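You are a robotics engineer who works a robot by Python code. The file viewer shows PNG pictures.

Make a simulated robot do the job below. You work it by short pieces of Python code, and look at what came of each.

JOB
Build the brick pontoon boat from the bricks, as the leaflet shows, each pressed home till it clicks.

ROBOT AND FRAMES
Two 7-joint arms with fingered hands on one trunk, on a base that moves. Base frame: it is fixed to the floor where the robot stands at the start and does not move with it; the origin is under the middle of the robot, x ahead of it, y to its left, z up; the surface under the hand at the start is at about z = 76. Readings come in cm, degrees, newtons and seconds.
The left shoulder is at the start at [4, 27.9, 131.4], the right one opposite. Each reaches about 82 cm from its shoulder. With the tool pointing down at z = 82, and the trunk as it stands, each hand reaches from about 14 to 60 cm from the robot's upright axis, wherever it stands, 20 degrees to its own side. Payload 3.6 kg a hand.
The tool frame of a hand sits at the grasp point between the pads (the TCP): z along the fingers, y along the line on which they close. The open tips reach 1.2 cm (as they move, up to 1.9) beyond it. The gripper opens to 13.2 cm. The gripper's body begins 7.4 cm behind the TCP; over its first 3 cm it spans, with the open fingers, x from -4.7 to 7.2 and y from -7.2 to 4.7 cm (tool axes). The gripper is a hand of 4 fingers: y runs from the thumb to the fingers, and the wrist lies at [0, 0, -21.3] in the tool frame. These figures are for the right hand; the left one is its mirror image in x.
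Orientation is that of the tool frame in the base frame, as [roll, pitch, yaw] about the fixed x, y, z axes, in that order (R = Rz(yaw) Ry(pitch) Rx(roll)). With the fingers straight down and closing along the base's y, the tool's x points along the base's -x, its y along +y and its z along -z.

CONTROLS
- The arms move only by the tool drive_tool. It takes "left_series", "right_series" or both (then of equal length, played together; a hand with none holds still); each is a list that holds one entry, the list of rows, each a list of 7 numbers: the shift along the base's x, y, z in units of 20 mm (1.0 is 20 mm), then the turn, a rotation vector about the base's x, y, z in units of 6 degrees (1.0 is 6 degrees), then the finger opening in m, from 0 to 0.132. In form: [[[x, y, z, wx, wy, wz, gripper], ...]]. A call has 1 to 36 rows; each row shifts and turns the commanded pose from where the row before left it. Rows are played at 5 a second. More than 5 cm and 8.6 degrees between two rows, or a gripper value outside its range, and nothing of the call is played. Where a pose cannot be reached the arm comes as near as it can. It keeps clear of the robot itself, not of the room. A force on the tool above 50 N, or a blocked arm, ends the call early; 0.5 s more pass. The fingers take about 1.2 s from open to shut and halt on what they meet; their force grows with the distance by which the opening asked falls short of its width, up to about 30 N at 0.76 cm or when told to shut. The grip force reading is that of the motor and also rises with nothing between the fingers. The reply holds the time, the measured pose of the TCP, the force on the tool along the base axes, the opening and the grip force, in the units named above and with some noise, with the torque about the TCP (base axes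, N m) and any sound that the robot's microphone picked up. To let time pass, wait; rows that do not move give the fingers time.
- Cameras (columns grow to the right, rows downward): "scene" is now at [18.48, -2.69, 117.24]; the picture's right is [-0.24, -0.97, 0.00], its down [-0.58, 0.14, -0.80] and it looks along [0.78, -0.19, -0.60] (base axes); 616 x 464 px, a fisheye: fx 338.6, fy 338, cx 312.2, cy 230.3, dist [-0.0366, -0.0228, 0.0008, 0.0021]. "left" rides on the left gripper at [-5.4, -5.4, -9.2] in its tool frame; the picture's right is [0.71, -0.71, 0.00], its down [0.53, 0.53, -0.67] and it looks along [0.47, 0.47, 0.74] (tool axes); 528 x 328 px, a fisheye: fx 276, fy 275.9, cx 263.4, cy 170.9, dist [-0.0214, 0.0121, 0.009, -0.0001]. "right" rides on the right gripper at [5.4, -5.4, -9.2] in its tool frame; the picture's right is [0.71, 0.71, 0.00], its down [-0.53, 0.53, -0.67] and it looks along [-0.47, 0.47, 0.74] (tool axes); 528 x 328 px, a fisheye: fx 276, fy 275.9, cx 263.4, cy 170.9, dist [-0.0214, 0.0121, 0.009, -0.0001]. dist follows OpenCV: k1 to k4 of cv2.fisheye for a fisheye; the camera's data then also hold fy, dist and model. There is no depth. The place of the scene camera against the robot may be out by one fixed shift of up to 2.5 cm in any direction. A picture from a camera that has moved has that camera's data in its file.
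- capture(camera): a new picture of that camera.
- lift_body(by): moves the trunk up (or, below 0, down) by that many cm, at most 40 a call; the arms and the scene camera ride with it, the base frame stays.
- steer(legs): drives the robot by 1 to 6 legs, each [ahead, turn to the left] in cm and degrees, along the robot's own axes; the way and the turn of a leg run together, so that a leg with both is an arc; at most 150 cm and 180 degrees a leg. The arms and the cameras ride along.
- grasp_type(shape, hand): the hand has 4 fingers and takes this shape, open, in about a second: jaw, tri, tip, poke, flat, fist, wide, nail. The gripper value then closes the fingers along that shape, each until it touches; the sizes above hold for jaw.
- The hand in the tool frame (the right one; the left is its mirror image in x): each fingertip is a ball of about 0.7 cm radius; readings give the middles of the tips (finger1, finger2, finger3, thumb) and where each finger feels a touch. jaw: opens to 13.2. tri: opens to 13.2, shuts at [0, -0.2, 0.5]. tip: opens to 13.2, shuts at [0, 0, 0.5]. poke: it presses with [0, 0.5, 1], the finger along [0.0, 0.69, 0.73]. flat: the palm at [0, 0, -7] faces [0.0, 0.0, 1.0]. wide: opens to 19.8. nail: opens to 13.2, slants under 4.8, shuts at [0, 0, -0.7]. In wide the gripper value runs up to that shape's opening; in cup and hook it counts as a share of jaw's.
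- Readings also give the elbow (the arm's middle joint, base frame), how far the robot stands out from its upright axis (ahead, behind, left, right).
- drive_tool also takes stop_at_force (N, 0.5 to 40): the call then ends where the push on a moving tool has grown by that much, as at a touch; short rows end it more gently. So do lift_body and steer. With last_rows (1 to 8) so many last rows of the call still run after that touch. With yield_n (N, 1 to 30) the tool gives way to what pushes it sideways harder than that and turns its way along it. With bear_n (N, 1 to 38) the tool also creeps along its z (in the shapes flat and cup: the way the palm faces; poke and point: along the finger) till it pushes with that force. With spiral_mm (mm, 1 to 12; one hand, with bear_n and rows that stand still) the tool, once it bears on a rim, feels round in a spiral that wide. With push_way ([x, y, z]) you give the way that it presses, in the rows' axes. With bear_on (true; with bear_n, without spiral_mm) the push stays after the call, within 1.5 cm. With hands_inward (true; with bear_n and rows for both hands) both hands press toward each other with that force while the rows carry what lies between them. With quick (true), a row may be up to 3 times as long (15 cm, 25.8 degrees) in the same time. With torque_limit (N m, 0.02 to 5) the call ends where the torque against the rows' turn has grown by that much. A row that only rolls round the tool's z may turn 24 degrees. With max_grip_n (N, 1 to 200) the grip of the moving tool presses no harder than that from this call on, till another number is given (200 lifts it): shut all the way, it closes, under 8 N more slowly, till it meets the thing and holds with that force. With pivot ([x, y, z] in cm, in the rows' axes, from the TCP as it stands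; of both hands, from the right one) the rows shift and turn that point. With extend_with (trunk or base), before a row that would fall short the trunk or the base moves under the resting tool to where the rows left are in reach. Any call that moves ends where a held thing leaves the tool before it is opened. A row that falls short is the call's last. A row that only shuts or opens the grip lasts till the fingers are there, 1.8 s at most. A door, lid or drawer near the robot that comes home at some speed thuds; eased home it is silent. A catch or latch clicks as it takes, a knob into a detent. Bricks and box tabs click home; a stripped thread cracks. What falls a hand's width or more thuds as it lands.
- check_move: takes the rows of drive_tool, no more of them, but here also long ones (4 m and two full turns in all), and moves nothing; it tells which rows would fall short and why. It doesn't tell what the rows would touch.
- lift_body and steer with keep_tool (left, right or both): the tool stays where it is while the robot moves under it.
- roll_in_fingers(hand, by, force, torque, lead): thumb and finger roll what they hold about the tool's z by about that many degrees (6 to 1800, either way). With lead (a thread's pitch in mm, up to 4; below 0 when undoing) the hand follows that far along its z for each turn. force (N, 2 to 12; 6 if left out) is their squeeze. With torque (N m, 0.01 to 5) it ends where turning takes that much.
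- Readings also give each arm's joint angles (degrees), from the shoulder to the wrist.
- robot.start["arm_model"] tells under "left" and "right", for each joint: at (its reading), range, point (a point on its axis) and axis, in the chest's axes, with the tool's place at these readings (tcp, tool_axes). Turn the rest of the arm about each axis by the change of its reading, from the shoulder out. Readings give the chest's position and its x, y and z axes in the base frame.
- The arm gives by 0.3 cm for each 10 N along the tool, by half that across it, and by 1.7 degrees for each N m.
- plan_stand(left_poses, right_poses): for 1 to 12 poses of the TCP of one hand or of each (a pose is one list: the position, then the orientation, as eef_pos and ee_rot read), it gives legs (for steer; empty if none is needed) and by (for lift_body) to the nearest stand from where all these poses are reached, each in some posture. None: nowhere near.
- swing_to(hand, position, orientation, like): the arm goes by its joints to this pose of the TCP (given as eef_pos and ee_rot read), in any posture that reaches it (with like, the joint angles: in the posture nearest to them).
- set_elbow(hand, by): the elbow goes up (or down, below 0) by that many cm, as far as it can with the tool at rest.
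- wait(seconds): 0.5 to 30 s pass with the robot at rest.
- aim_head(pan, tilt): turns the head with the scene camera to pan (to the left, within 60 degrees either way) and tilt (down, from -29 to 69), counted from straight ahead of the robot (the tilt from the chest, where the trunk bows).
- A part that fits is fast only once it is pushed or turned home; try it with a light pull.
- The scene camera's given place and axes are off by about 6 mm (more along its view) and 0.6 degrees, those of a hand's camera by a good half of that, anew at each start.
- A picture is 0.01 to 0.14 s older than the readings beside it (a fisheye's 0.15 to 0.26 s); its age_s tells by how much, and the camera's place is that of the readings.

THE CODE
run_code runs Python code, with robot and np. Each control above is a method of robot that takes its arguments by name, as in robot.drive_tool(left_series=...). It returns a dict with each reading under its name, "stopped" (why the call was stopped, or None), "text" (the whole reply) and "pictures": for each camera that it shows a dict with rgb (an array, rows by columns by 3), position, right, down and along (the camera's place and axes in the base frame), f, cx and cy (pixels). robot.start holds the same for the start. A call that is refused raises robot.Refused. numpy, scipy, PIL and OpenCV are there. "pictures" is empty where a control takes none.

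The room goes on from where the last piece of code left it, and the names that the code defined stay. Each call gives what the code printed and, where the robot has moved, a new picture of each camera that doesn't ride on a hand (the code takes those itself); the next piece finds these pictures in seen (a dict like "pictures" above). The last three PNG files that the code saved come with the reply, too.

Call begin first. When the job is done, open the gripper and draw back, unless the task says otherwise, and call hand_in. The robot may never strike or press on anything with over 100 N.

Request:
begin()

```text
The code runs in /workdir/runs/start0.
time_s: 0.0
left_eef_pos: [50.36, 22.22, 105.53]
left_ee_rot: [-180.0, -0.1, 180.0]
left_contact_force: [-0.9, 0.1, 0.4]
left_moment: [0.01, -0.01, 0.0]
left_grip_width: 13.2
left_finger_force: 0.1
left_shape: jaw
left_fingertips: [[-7.34, 0.06, 0.49], [-0.02, 7.29, 0.5], [7.25, -0.06, 0.46], [-0.02, -7.33, 0.55]]
left_joint angles: [71.1, 48.9, -66.3, 89.2, -96.3, 88.9, -36.6]
left_elbow: [30.84, 43.82, 127.89]
right_eef_pos: [27.05, -10.42, 99.46]
right_ee_rot: [180.0, 0.0, 179.9]
right_contact_force: [-0.2, 0.0, 0.5]
right_moment: [0.0, 0.03, -0.02]
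right_grip_width: 13.19
right_finger_force: 0.1
right_shape: jaw
right_fingertips: [[7.21, -0.01, 0.55], [-0.01, 7.22, 0.43], [-7.19, 0.01, 0.56], [0.02, -7.23, 0.48]]
right_joint angles: [43.5, 27.8, -58.0, 129.4, 57.8, -113.1, 3.0]
right_elbow: [25.92, -37.66, 111.07]
trunk travel left (down, up): [-57.7, 9.9]
robot x, y, heading: [-0.01, 0.11, -0.1]
stands out: [58.4, 25.0, 50.4, 44.4]
chest position: [0.25, 0.05, 129.96]
chest axes: [[1.0, 0.0, -0.0033], [0.0, 1.0, 0.0], [0.0033, 0.0, 1.0]]
head pan, tilt: [-13.9, 36.5]
at 0 s; pictures: scene
```

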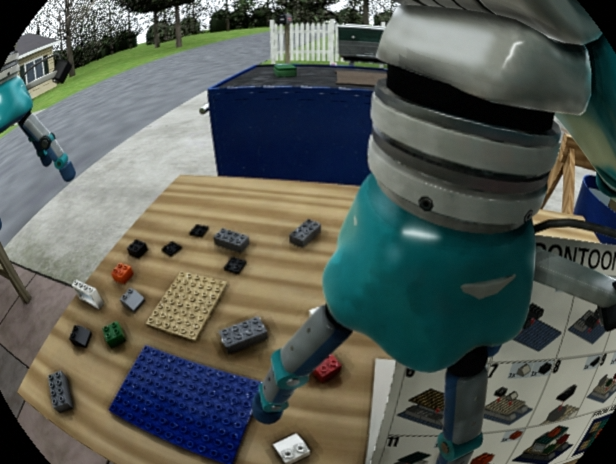

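```python
from PIL import Image
import cv2, json
print(robot.start.keys())
for k,v in robot.start.items():
    if k not in ('pictures','text'): print(k, v)
for k,v in robot.start['pictures'].items():
    print(k,{a:b for a,b in v.items() if a!='rgb'})
def cap(c, name=None, s=2):
    r=robot.capture(camera=c)
    p=r['pictures'][c]
    im=Image.fromarray(p['rgb'])
    im=im.resize((im.width*s,im.height*s),Image.LANCZOS)
    im.save((name or c)+'.png')
    return p
pl=cap('left'); pr=cap('right')
print({a:b for a,b in pr.items() if a!='rgb'})
```

```text
dict_keys(['stopped', 'text', 'time_s', 'left_eef_pos', 'left_ee_rot', 'left_contact_force', 'left_moment', 'left_grip_width', 'left_finger_force', 'left_shape', 'left_fingertips', 'left_joint angles', 'left_elbow', 'right_eef_pos', 'right_ee_rot', 'right_contact_force', 'right_moment', 'right_grip_width', 'right_finger_force', 'right_shape', 'right_fingertips', 'right_joint angles', 'right_elbow', 'trunk travel left (down, up)', 'robot x, y, heading', 'stands out', 'chest position', 'chest axes', 'head pan, tilt', 'pictures', 'arm_model'])
stopped None
time_s 0.0
left_eef_pos [50.36, 22.22, 105.53]
left_ee_rot [-180.0, -0.1, 180.0]
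left_contact_force [-0.9, 0.1, 0.4]
left_moment [0.01, -0.01, 0.0]
left_grip_width 13.2
left_finger_force 0.1
left_shape jaw
left_fingertips [[-7.34, 0.06, 0.49], [-0.02, 7.29, 0.5], [7.25, -0.06, 0.46], [-0.02, -7.33, 0.55]]
left_joint angles [71.1, 48.9, -66.3, 89.2, -96.3, 88.9, -36.6]
left_elbow [30.84, 43.82, 127.89]
right_eef_pos [27.05, -10.42, 99.46]
right_ee_rot [180.0, 0.0, 179.9]
right_contact_force [-0.2, 0.0, 0.5]
right_moment [0.0, 0.03, -0.02]
right_grip_width 13.19
right_finger_force 0.1
right_shape jaw
right_fingertips [[7.21, -0.01, 0.55], [-0.01, 7.22, 0.43], [-7.19, 0.01, 0.56], [0.02, -7.23, 0.48]]
right_joint angles [43.5, 27.8, -58.0, 129.4, 57.8, -113.1, 3.0]
right_elbow [25.92, -37.66, 111.07]
trunk travel left (down, up) [-57.7, 9.9]
robot x, y, heading [-0.01, 0.11, -0.1]
stands out [58.4, 25.0, 50.4, 44.4]
chest position [0.25, 0.05, 129.96]
chest axes [[1.0, 0.0, -0.0033], [0.0, 1.0, 0.0], [0.0033, 0.0, 1.0]]
head pan, tilt [-13.9, 36.5]
arm_model {'left': {'at': [71.14, 48.9, -66.34, 89.18, -96.26, 88.91, -36.65], 'range': [[-66.0, 170.0], [-23.0, 147.0], [-147.0, 147.0], [2.0, 144.0], [-164.0, 164.0], [-115.0, 115.0], [-172.0, 172.0]], 'point': [[1.89, 21.46, 0.15], [3.79, 27.86, 1.45], [11.32, 33.32, 0.45], [30.61, 43.7, -1.92], [38.44, 38.04, -2.39], [50.13, 22.33, -2.73], [50.14, 22.33, -8.23]], 'axis': [[0.0003, -0.9553, -0.2955], [0.3225, -0.2797, 0.9043], [-0.8051, -0.5834, 0.1067], [-0.0957, -0.0499, -0.9942], [-0.5969, 0.8022, 0.0172], [0.8023, 0.5969, 0.0026], [-0.0032, 0.0, 1.0]], 'slides': [False, False, False, False, False, False, False], 'tcp': [50.19, 22.33, -24.02], 'tool_axes': [[-1.0, 0.0, -0.0032], [0.0, 1.0, 0.0], [0.0032, 0.0, -1.0]]}, 'right': {'at': [43.52, 27.8, -57.97, 129.35, 57.8, -113.15, 2.98], 'range': [[-66.0,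 170.0], [-23.0, 147.0], [-147.0, 147.0], [2.0, 144.0], [-164.0, 164.0], [-115.0, 115.0], [-172.0, 172.0]], 'point': [[1.89, -21.46, 0.15], [3.27, -28.1, 0.68], [9.61, -31.72, -5.18], [25.84, -37.62, -18.86], [27.82, -28.42, -16.66], [26.86, -10.44, -8.97], [26.88, -10.44, -14.46]], 'axis': [[-0.0003, -0.9553, 0.2955], [-0.7245, -0.2035, -0.6585], [0.6774, -0.3865, -0.6259], [0.5468, -0.3046, 0.7799], [-0.0491, 0.9182, 0.393], [0.9986, 0.052, 0.0033], [0.0033, 0.0001, -1.0]], 'slides': [False, False, False, False, False, False, False], 'tcp': [26.93, -10.43, -30.25], 'tool_axes': [[-1.0, 0.0, -0.0033], [0.0, 1.0, 0.0001], [0.0033, 0.0001, -1.0]]}}
scene {'position': array([ 18.48,  -2.69, 117.24]), 'right': array([-2.401e-01, -9.707e-01,  2.000e-04]), 'down': array([-0.5783,  0.1428, -0.8032]), 'along': array([ 0.7797, -0.193 , -0.5957]), 'f': 338.6, 'cx': 312.2, 'cy': 230.3, 'fy': 338.0, 'dist': array([-0.0366, -0.0228,  0.0008,  0.0021]), 'model': 'fisheye', 'age_s': 0.223}
right {'position': array([ 21.6 , -15.9 , 108.46]), 'right': array([-0.7067,  0.7075,  0.0009]), 'down': array([0.5269, 0.5254, 0.6682]), 'along': array([ 0.4722,  0.4727, -0.7441]), 'f': 276.0, 'cx': 263.4, 'cy': 170.9, 'fy': 275.9, 'dist': array([-0.0214,  0.0121,  0.009 , -0.0001]), 'model': 'fisheye', 'age_s': 0.244}
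left {'position': array([ 55.65,  16.94, 114.71]), 'right': array([-0.7079, -0.7063,  0.0014]), 'down': array([-0.5243,  0.5267,  0.6691]), 'along': array([-0.4734,  0.4729, -0.7431]), 'f': 276.0, 'cx': 263.4, 'cy': 170.9, 'fy': 275.9, 'dist': array([-0.0214,  0.0121,  0.009 , -0.0001]), 'model': 'fisheye', 'age_s': 0.212}
{'position': array([ 21.6 , -15.9 , 108.46]), 'right': array([-0.7067,  0.7075,  0.0009]), 'down': array([0.5269, 0.5254, 0.6682]), 'along': array([ 0.4722,  0.4727, -0.7441]), 'f': 276.0, 'cx': 263.4, 'cy': 170.9, 'fy': 275.9, 'dist': array([-0.0214,  0.0121,  0.009 , -0.0001]), 'model': 'fisheye', 'age_s': 0.244}
at 0 s; pictures: left.png, right.png
```

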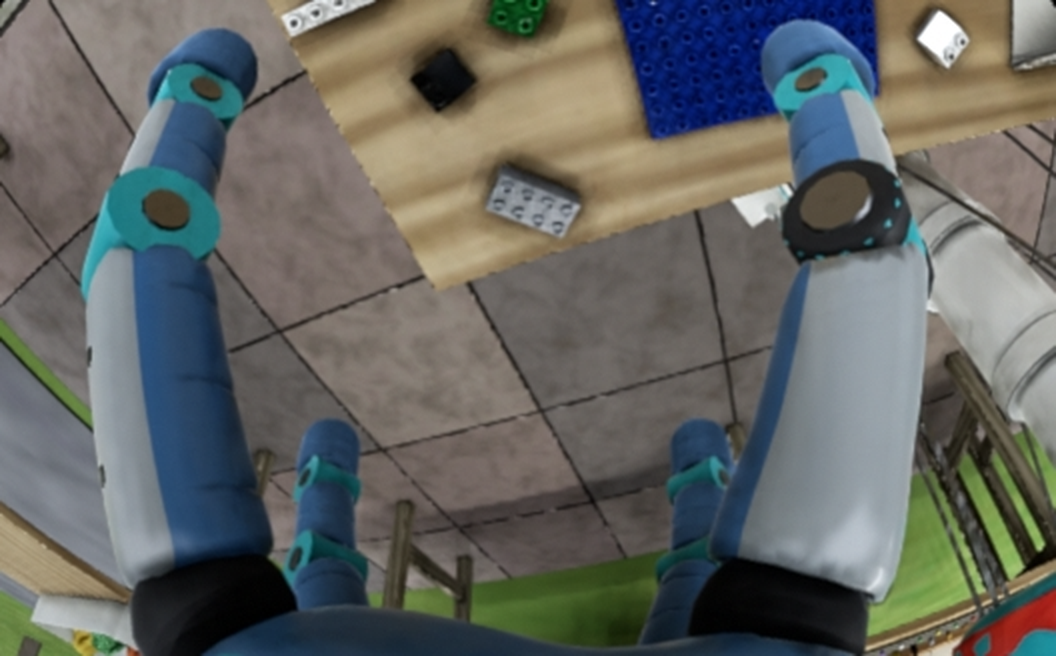

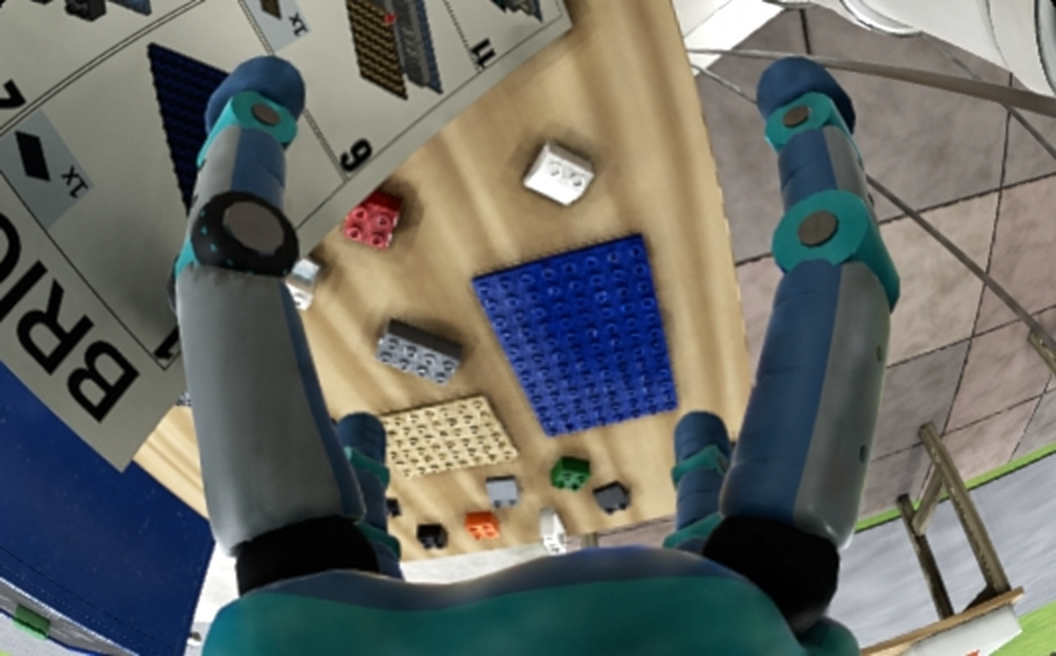

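```python
from scipy.spatial.transform import Rotation as Rot
import time
S={'r':robot.start}
def upd(r):
    S['r']=r; return r
def pose(h):
    r=S['r']; return np.array(r[h+'_eef_pos'],float), Rot.from_euler('xyz',r[h+'_ee_rot'],degrees=True)
def brief(r,h=None):
    for hh in ([h] if h else ['left','right']):
        print(hh,'t',r['time_s'],'pos',r[hh+'_eef_pos'],'rot',r[hh+'_ee_rot'],'F',r[hh+'_contact_force'],'M',r[hh+'_moment'],'w',r[hh+'_grip_width'],'gf',r[hh+'_finger_force'])
    if r.get('stopped'): print('STOPPED',r['stopped'])
    for k in r:
        if 'sound' in k or 'mic' in k or 'touch' in k: print(k,r[k])
G={'left':0.132,'right':0.132}
def mkrows(h,p=None,R=None,g=None,step=3.0,astep=7.0,n=None,d=None):
    p0,R0=pose(h)
    dp=(np.array(p,float)-p0) if p is not None else np.zeros(3)
    if d is not None: dp=np.array(d,float)
    rv=(R*R0.inv()).as_rotvec(degrees=True) if R is not None else np.zeros(3)
    if n is None: n=int(max(1,np.ceil(np.linalg.norm(dp)/step),np.ceil(np.linalg.norm(rv)/astep)))
    if g is None: g=G[h]
    return [list(dp/n/2)+list(rv/n/6)+[g] for i in range(n)]
def drive(h,rows,**kw):
    rows=[[float(x) for x in r] for r in rows]
    r=robot.drive_tool(**{h+'_series':[rows]},**kw); G[h]=rows[-1][6]
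    return upd(r)
def move(h,p=None,R=None,g=None,step=3.0,astep=7.0,n=None,d=None,v=True,**kw):
    rows=mkrows(h,p,R,g,step,astep,n,d)
    while rows:
        r=drive(h,rows[:36],**kw); rows=rows[36:]
        if r['stopped']: break
    if v: brief(r,h)
    return r
def chk(h,p=None,R=None,**kw):
    rows=[[float(x) for x in r] for r in mkrows(h,p,R,**kw)]
    r=robot.check_move(**{h+'_series':[rows]}); print(r['text']); return r
def RD(yaw): return Rot.from_euler('xyz',[180,0,yaw],degrees=True)
r=move('right',[27,-12,110])
print(r['text'])
chk('right',[14,-45,112])
```

```text
right t 1.9 pos [27.05, -12.0, 110.11] rot [180.0, -0.1, 179.9] F [-0.2, -0.7, 0.3] M [0.0, -0.02, 0.02] w 13.19 gf 0.1
time_s: 1.9
left_eef_pos: [50.34, 22.35, 105.48]
left_ee_rot: [-180.0, -0.1, 180.0]
left_contact_force: [-0.8, 0.7, 0.0]
left_moment: [-0.06, 0.02, 0.05]
left_grip_width: 13.2
left_finger_force: 0.0
left_shape: jaw
left_fingertips: [[-7.34, 0.06, 0.49], [-0.02, 7.29, 0.5], [7.25, -0.06, 0.46], [-0.02, -7.33, 0.55]]
left_joint angles: [70.9, 48.8, -66.4, 89.1, -96.4, 88.7, -36.7]
left_elbow: [30.98, 43.65, 128.23]
right_eef_pos: [27.05, -12.0, 110.11]
right_ee_rot: [180.0, -0.1, 179.9]
right_contact_force: [-0.2, -0.7, 0.3]
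right_moment: [0.0, -0.02, 0.02]
right_grip_width: 13.19
right_finger_force: 0.1
right_shape: jaw
right_fingertips: [[7.21, -0.01, 0.55], [-0.01, 7.22, 0.43], [-7.19, 0.01, 0.56], [0.02, -7.23, 0.48]]
right_joint angles: [69.5, 39.7, -59.7, 136.1, 86.4, -102.4, 17.0]
right_elbow: [32.35, -39.61, 125.43]
right joints allow a turn about the tool's z of: [150.0, -190.0]
trunk travel left (down, up): [-57.7, 9.9]
robot x, y, heading: [-0.01, 0.11, -0.1]
stands out: [58.4, 25.0, 50.4, 46.4]
chest position: [0.19, 0.02, 130.0]
chest axes: [[1.0, 0.0, -0.0033], [0.0, 1.0, 0.0], [0.0033, 0.0, 1.0]]
head pan, tilt: [-13.9, 36.5]
right hand would fall short: row 2, 3, 4, 5, 6, 7, 8, 9, 10, 11, 12 (row 2: joint 4, 6 at its end (1 is at the shoulder); short by 1.0 cm and 0.0 degrees; the last pose is in reach with the trunk moved by -10.0 cm; with extend_with the robot looks for a place from which the rows are in reach)
right fingertips at the last pose, as now bent (base frame): [[6.7, -45.0, 111.5], [13.9, -37.8, 111.5], [21.1, -45.0, 111.5], [13.9, -52.3, 111.5]]
at 2 s; pictures: scene
```

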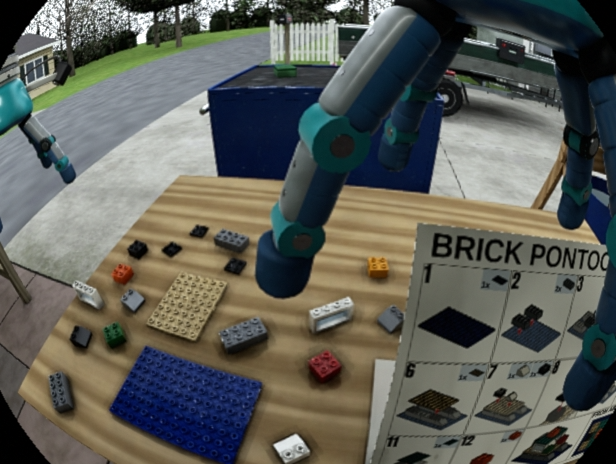

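```python
chk('right',[42,-48,118])
chk('right',[45,-30,120])
```

```text
every row is in reach
right fingertips at the last pose, as now bent (base frame): [[34.7, -48.0, 117.5], [41.9, -40.8, 117.5], [49.1, -48.0, 117.5], [41.9, -55.3, 117.5]]
every row is in reach
right fingertips at the last pose, as now bent (base frame): [[37.7, -30.0, 119.5], [44.9, -22.8, 119.5], [52.1, -30.0, 119.5], [44.9, -37.3, 119.5]]
at 2 s; pictures: scene
```

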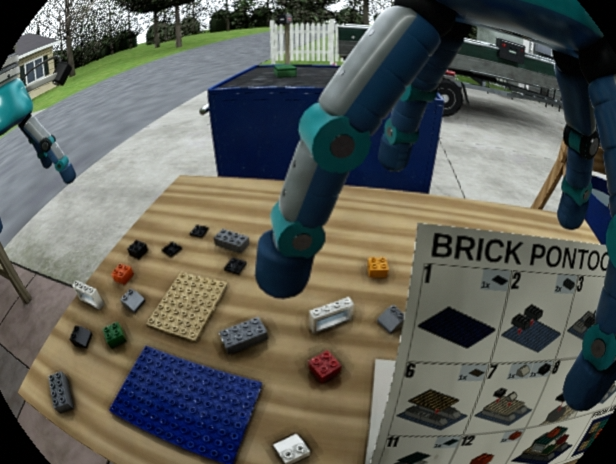

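```python
move('right',[45,-35,120])
r=upd(robot.aim_head(pan=-48,tilt=45))
ps=cap('scene',s=3)
print({a:b for a,b in ps.items() if a!='rgb'})
```

```text
right t 4.6 pos [45.01, -35.09, 120.02] rot [180.0, -0.1, -179.9] F [0.5, 0.1, -0.1] M [-0.02, 0.0, -0.01] w 13.19 gf 0.1
{'position': array([ 14.52,  -7.67, 115.76]), 'right': array([-7.430e-01, -6.693e-01,  7.000e-04]), 'down': array([-0.4736,  0.525 , -0.7071]), 'along': array([ 0.4729, -0.5257, -0.7071]), 'f': 338.6, 'cx': 312.2, 'cy': 230.3, 'fy': 338.0, 'dist': array([-0.0366, -0.0228,  0.0008,  0.0021]), 'model': 'fisheye', 'age_s': 0.194}
at 6 s; pictures: scene, scene.png
```

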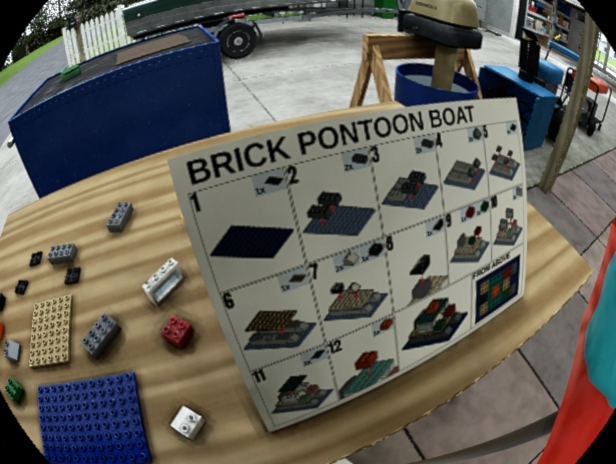

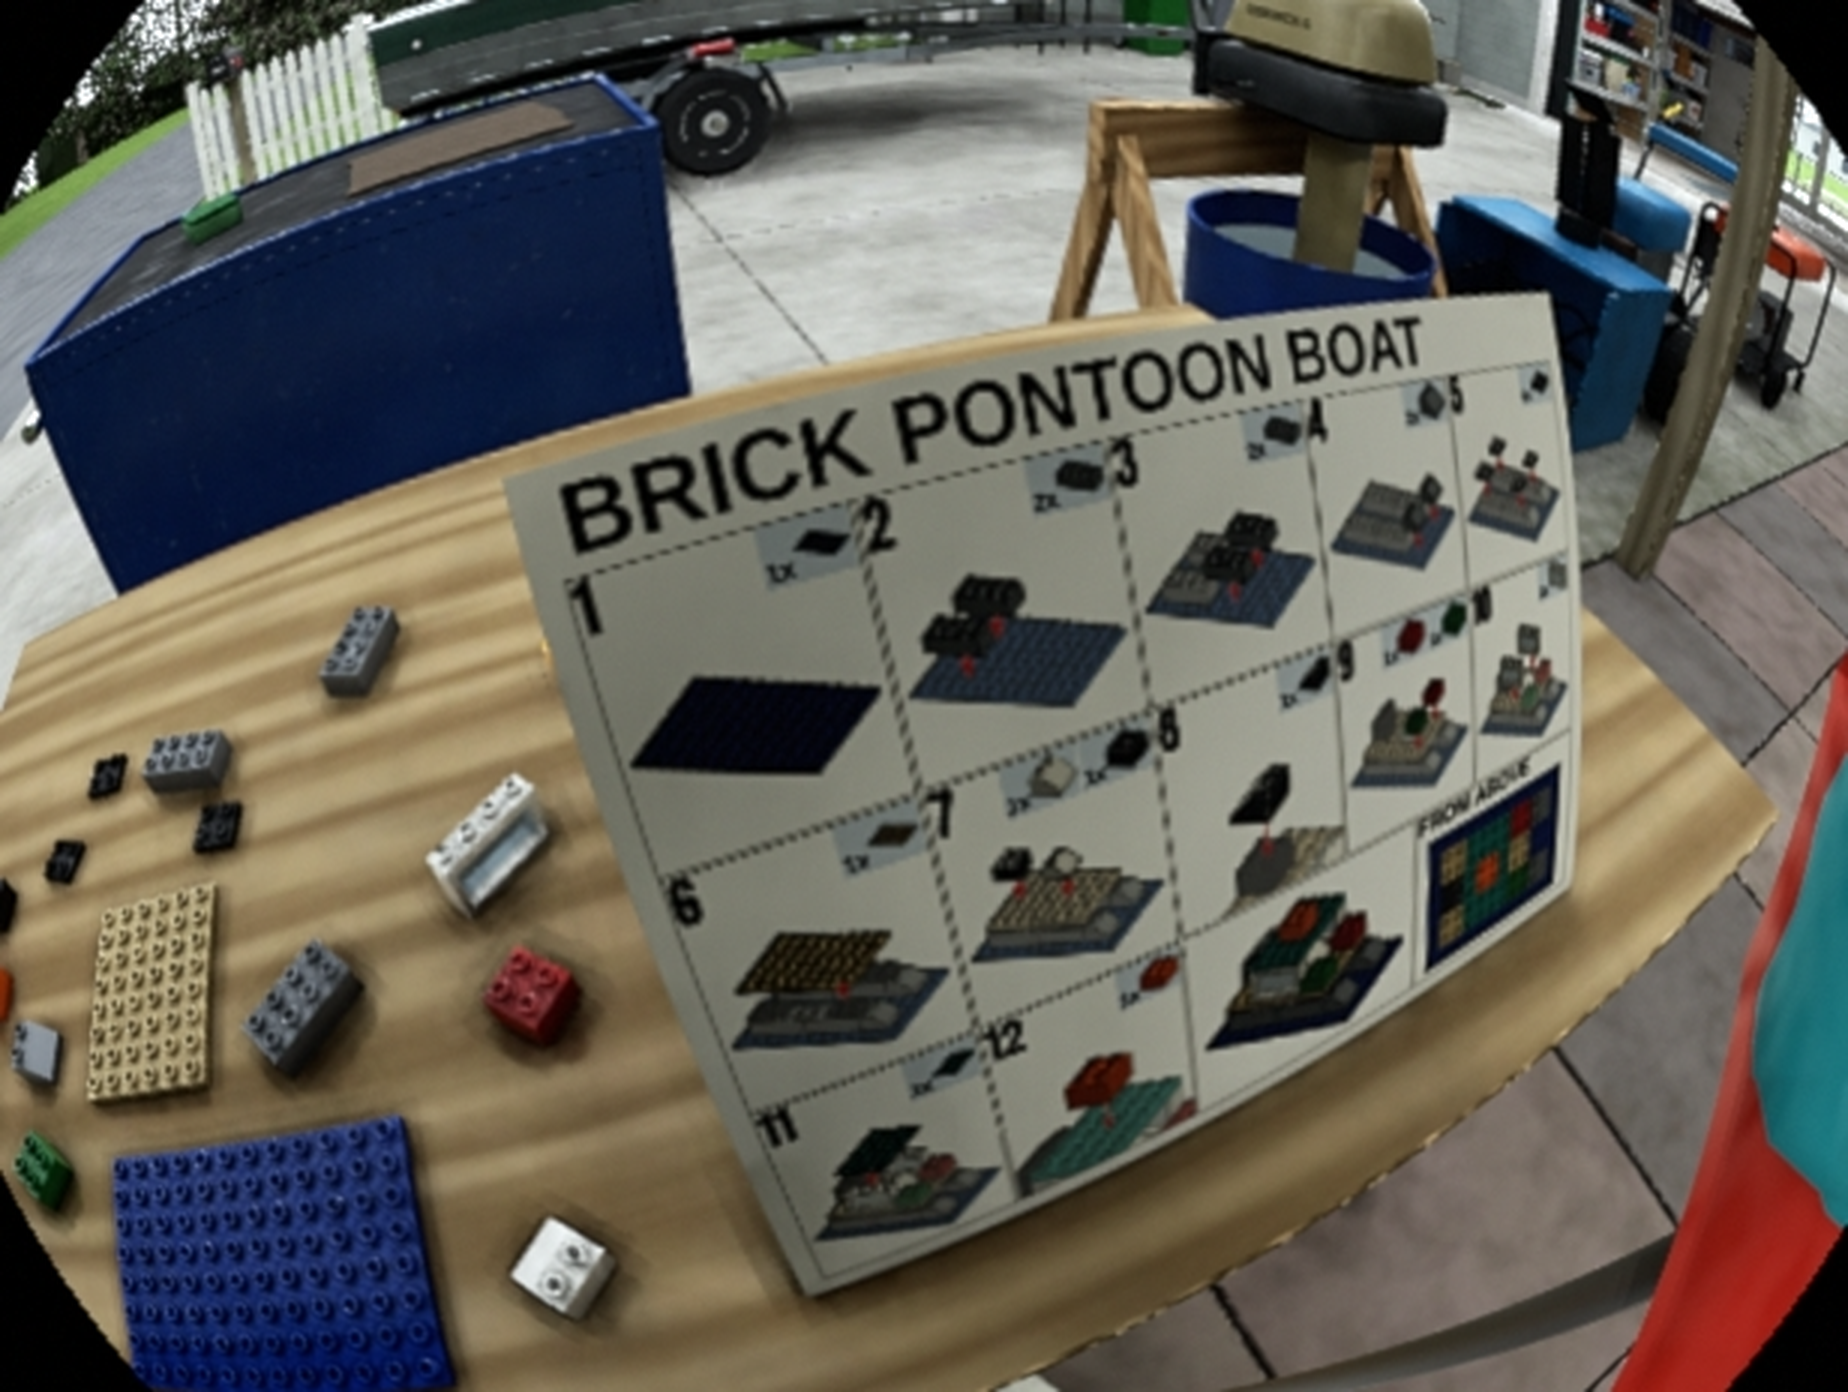

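```python
def ray(p,u,v):
    x=(np.asarray(u,float)-p['cx'])/p['f']; y=(np.asarray(v,float)-p['cy'])/p['fy']
    td=np.hypot(x,y); k=p['dist']; t=td.copy() if hasattr(td,'copy') else td
    for i in range(12):
        t2=t*t
        f=t*(1+k[0]*t2+k[1]*t2**2+k[2]*t2**3+k[3]*t2**4)-td
        df=1+3*k[0]*t2+5*k[1]*t2**2+7*k[2]*t2**3+9*k[3]*t2**4
        t=t-f/df
    s=np.sin(t)/np.maximum(td,1e-9)
    d=np.multiply.outer(x*s,p['right'])+np.multiply.outer(y*s,p['down'])+np.multiply.outer(np.cos(t),p['along'])
    return d
def proj(p,X):
    X=np.asarray(X,float)-p['position']
    x=X@p['right']; y=X@p['down']; z=X@p['along']
    r=np.hypot(x,y); t=np.arctan2(r,z); k=p['dist']; t2=t*t
    td=t*(1+k[0]*t2+k[1]*t2**2+k[2]*t2**3+k[3]*t2**4)
    s=td/np.maximum(r,1e-9)
    return np.stack([p['cx']+p['f']*x*s,p['cy']+p['fy']*y*s],-1)
def onz(p,u,v,z):
    d=ray(p,u,v); t=(z-p['position'][2])/d[...,2]
    return p['position']+d*t[...,None]
def tri(obs):
    A=np.zeros((3,3));b=np.zeros(3)
    for p,u,v in obs:
        d=ray(p,u,v); M=np.eye(3)-np.outer(d,d); A+=M; b+=M@p['position']
    X=np.linalg.solve(A,b)
    return X,[np.round(proj(p,X)-[u,v],1) for p,u,v in obs]
np.set_printoptions(precision=2,suppress=True,linewidth=160)
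ps1=ps
BL=onz(ps,811/3,1295/3,76.3);BR=onz(ps,1572/3,890/3,76.3)
print(BL,BR,np.linalg.norm(BR-BL))
ex=(BR-BL)/np.linalg.norm(BR-BL)
# top-left lies in the plane through BL normal to ex
d=ray(ps,504/3,476/3); t=((BL-ps['position'])@ex)/(d@ex); TL=ps['position']+t*d
d=ray(ps,1550/3,293/3); t=((BR-ps['position'])@ex)/(d@ex); TR=ps['position']+t*d
print(TL,TR)
for n,(u,v) in dict(b1=(113,1157),b2=(402,1117),t1=(100,910),t2=(216,883),t3=(208,1090),t4=(88,1100)).items(): print(n,onz(ps,u/3,v/3,76.5))
r=upd(robot.aim_head(pan=0,tilt=50))
ps=cap('scene',s=3)
```

```text
[22.74 -9.72 76.3 ] [  5.47 -48.6   76.3 ] 42.53747226104872
[ 33.69 -14.59 104.55] [ 19.6  -54.87 102.86]
b1 [49.38 16.   76.5 ]
b2 [40.46 -1.27 76.5 ]
t1 [65.66 10.74 76.5 ]
t2 [60.67  1.74 76.5 ]
t3 [48.76  7.74 76.5 ]
t4 [53.68 16.37 76.5 ]
at 8 s; pictures: scene, scene.png
```

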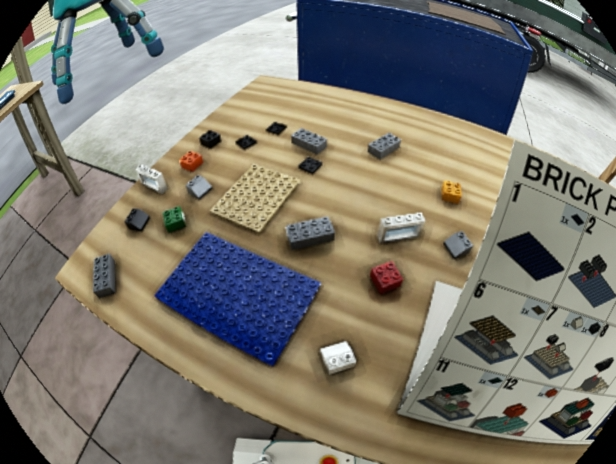

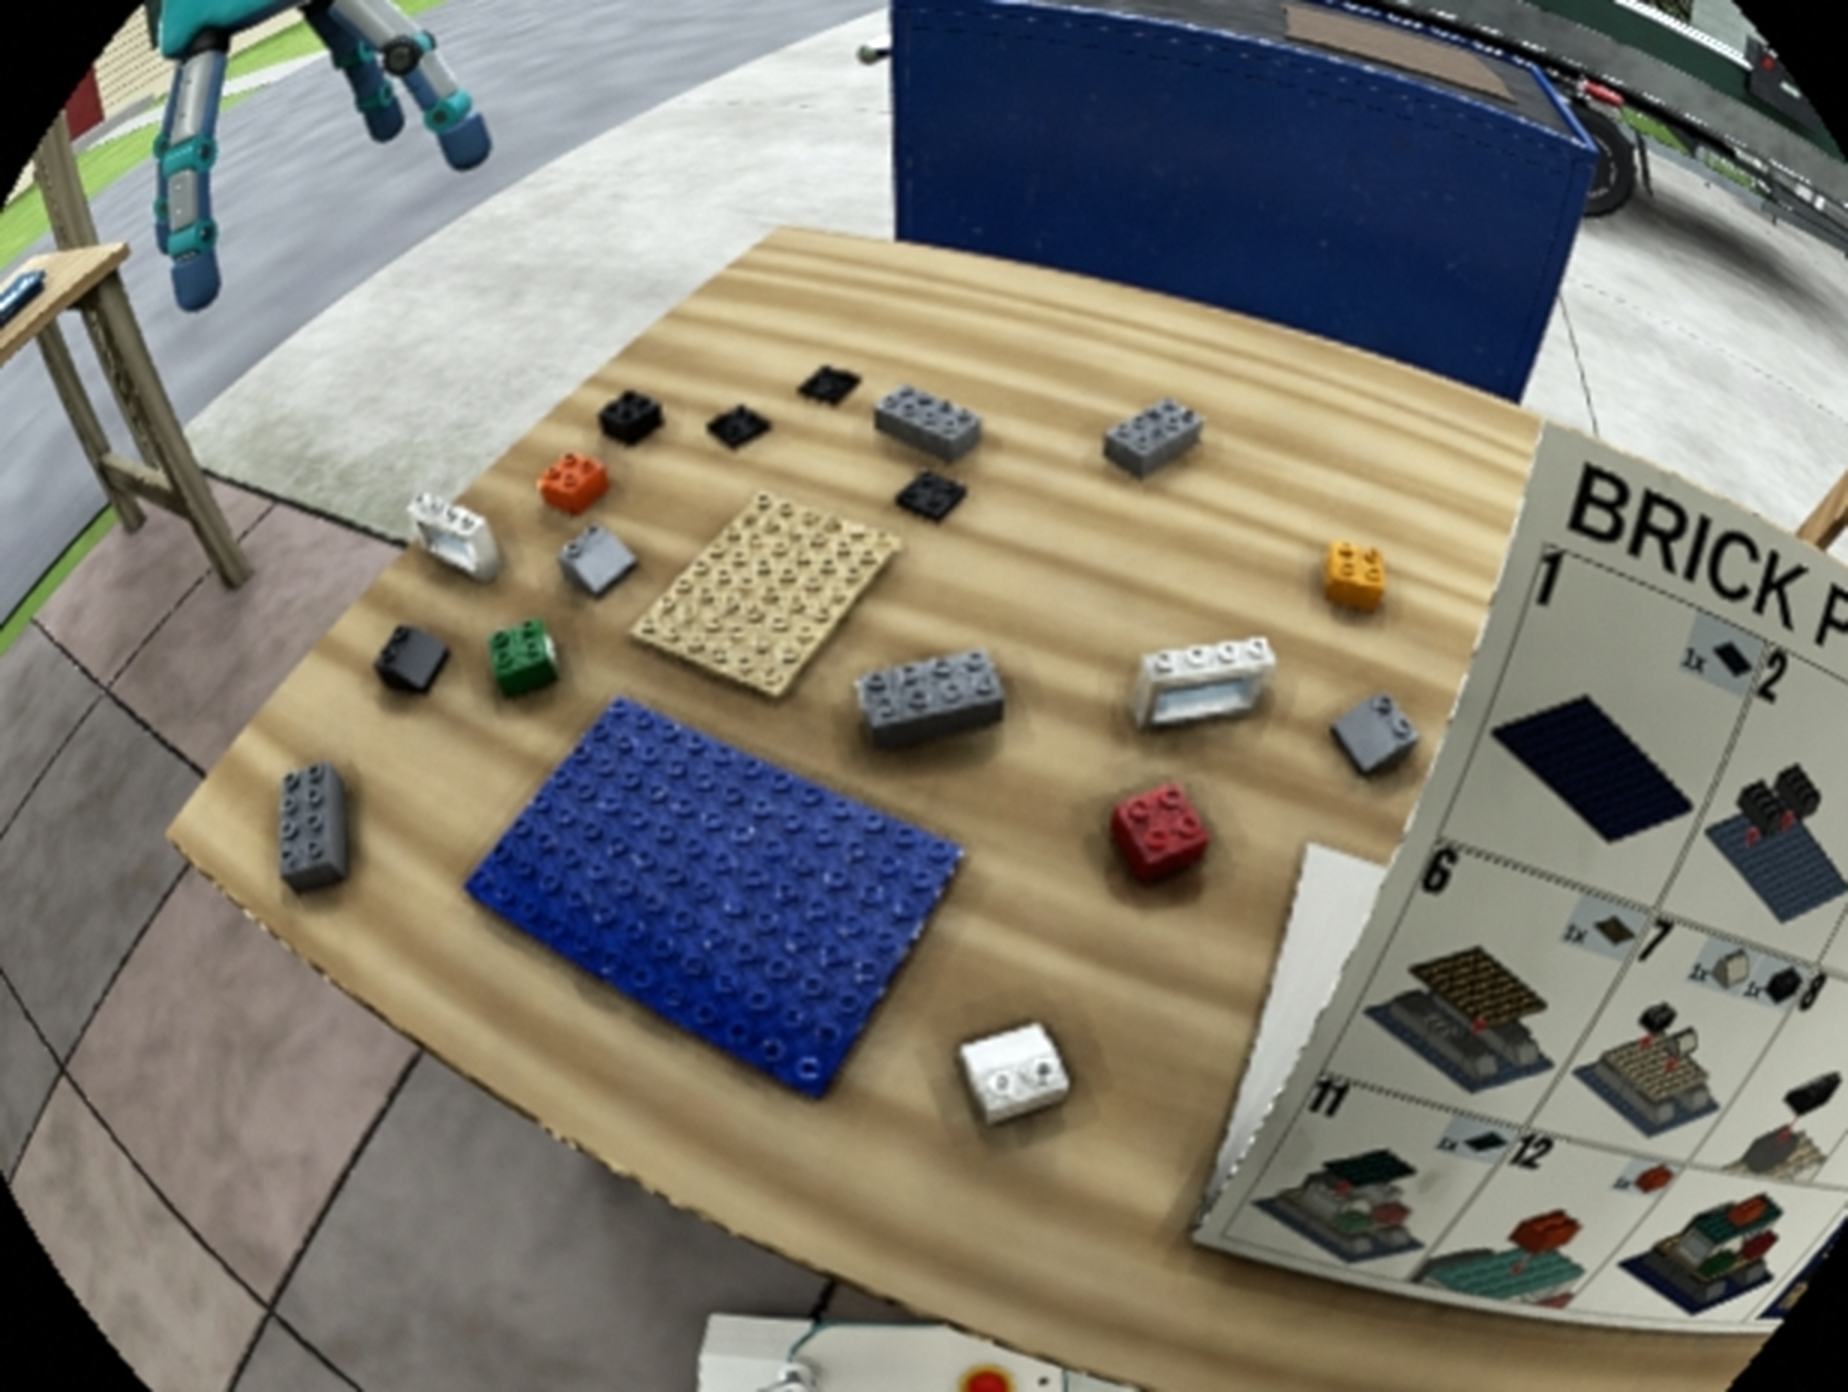

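```python
ps2=ps
def ortho(p,x0,x1,y0,y1,z,s=20,name=None,grid=5):
    xs=np.arange(x1,x0,-1/s); ys=np.arange(y1,y0,-1/s)
    X,Y=np.meshgrid(xs,ys,indexing='ij')
    P=np.stack([X,Y,np.full_like(X,z)],-1)
    uv=proj(p,P).astype(np.float32)
    im=cv2.remap(p['rgb'],uv[...,0],uv[...,1],cv2.INTER_CUBIC)
    if grid:
        im=im.copy()
        for x in np.arange(np.ceil(x0/grid)*grid,x1,grid):
            r_=int(round((x1-x)*s)); cv2.line(im,(0,r_),(12,r_),(255,0,0),1); cv2.putText(im,'%g'%x,(14,r_+4),0,0.45,(255,0,0),1)
            for y in np.arange(np.ceil(y0/grid)*grid,y1,grid):
                c_=int(round((y1-y)*s)); cv2.drawMarker(im,(c_,r_),(255,0,0),cv2.MARKER_CROSS,5,1)
        for y in np.arange(np.ceil(y0/grid)*grid,y1,grid):
            c_=int(round((y1-y)*s)); cv2.putText(im,'%g'%y,(c_-8,14),0,0.45,(255,0,0),1)
    if name: Image.fromarray(im).save(name+'.png')
    return im
ortho(ps,10,100,-45,45,76.5,s=14,name='o1')
pr=cap('right')
```

```text
at 8 s; pictures: o1.png, right.png
```

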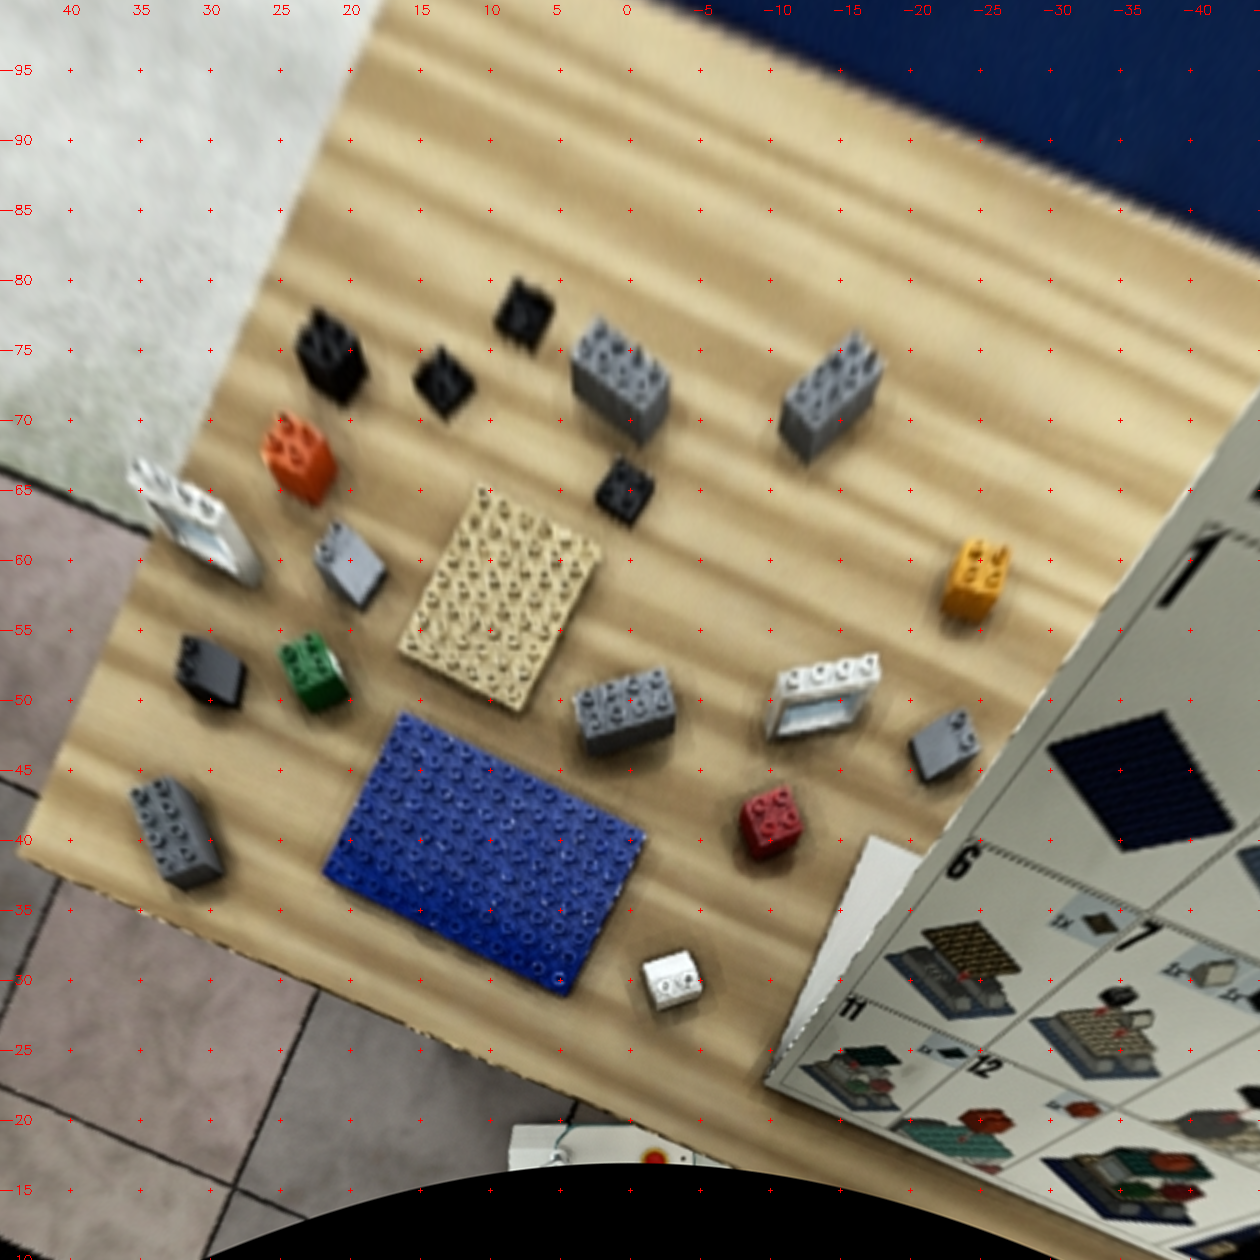

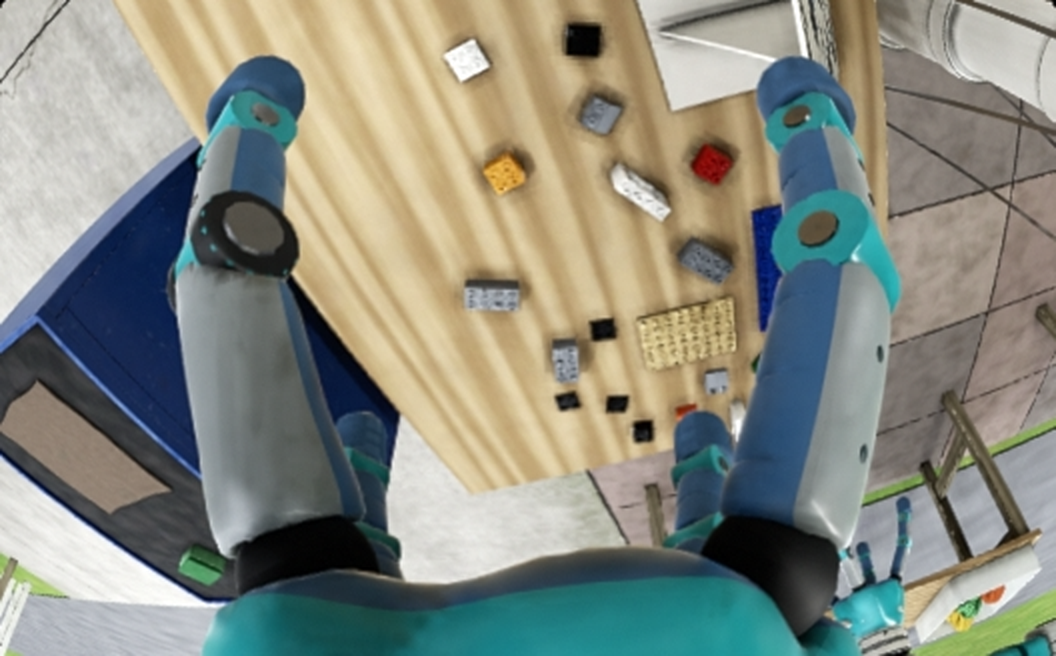

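```python
move('right',[48,-38,120],RD(90))
pr=cap('right')
ortho(pr,10,90,-80,10,76.5,s=12,name='o1')
```

```text
right t 10.6 pos [47.84, -37.87, 120.04] rot [179.9, -0.1, 89.9] F [0.4, 0.0, 0.4] M [-0.01, -0.02, -0.01] w 13.19 gf 0.1
at 11 s; pictures: scene, right.png, o1.png
```

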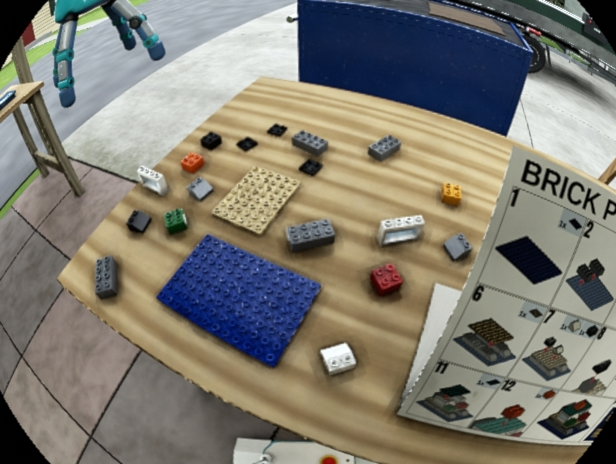

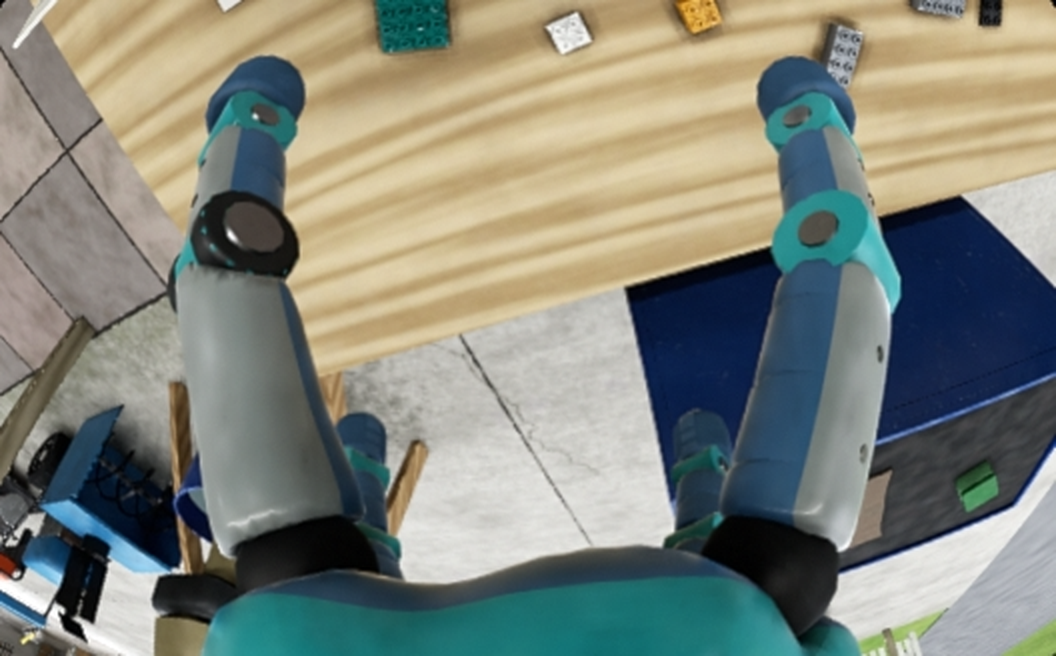

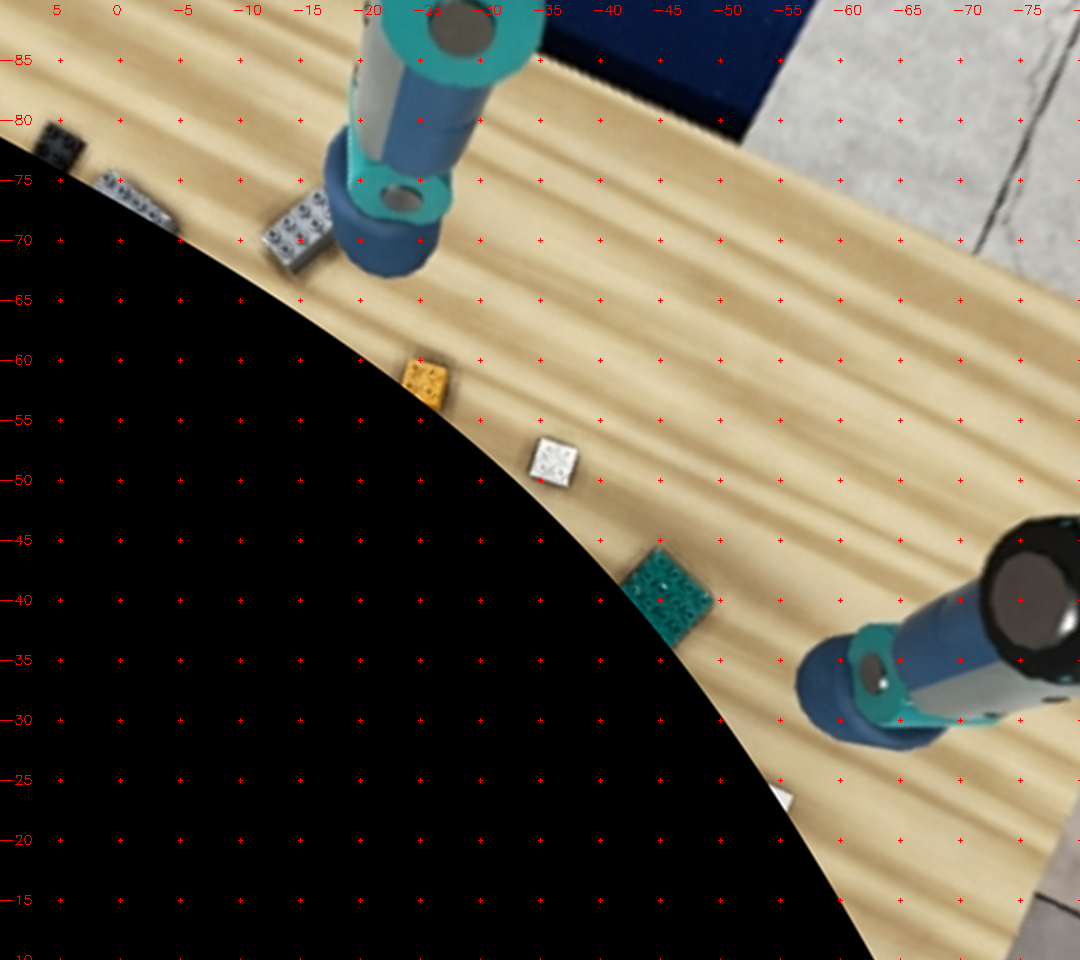

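```python
r=upd(robot.lift_body(by=-12,keep_tool='both')); print(r['text'])
r=upd(robot.aim_head(pan=-55,tilt=35))
ps=cap('scene',s=3)
print(ps['position'])
```

```text
time_s: 13.1
left_eef_pos: [50.38, 22.32, 105.65]
left_ee_rot: [-180.0, -0.1, 180.0]
left_contact_force: [0.1, -0.3, 1.1]
left_moment: [-0.01, -0.01, -0.02]
left_grip_width: 13.2
left_finger_force: 0.1
left_shape: jaw
left_fingertips: [[-7.34, 0.06, 0.49], [-0.02, 7.29, 0.5], [7.25, -0.06, 0.46], [-0.02, -7.33, 0.55]]
left_joint angles: [81.2, 52.1, -60.7, 89.6, -87.9, 99.7, -35.7]
left_elbow: [31.33, 43.59, 122.24]
right_eef_pos: [47.87, -37.82, 120.06]
right_ee_rot: [179.9, -0.1, 90.1]
right_contact_force: [0.4, 0.9, 0.9]
right_moment: [-0.01, 0.0, 0.0]
right_grip_width: 13.19
right_finger_force: 0.2
right_shape: jaw
right_fingertips: [[7.21, -0.01, 0.55], [-0.01, 7.22, 0.43], [-7.19, 0.01, 0.56], [0.02, -7.23, 0.48]]
right_joint angles: [88.8, 71.2, -53.6, 81.9, 100.1, -115.3, 34.1]
right_elbow: [24.62, -50.04, 128.83]
trunk travel left (down, up): [-46.3, 21.3]
robot x, y, heading: [-0.01, 0.11, -0.1]
stands out: [58.4, 25.2, 50.6, 56.9]
chest position: [0.44, 0.08, 118.75]
chest axes: [[0.9998, 0.0, -0.018], [0.0, 1.0, 0.0], [0.018, 0.0, 0.9998]]
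head pan, tilt: [0.0, 50.0]
[ 14.17  -9.27 106.27]
at 15 s; pictures: scene, scene.png
```

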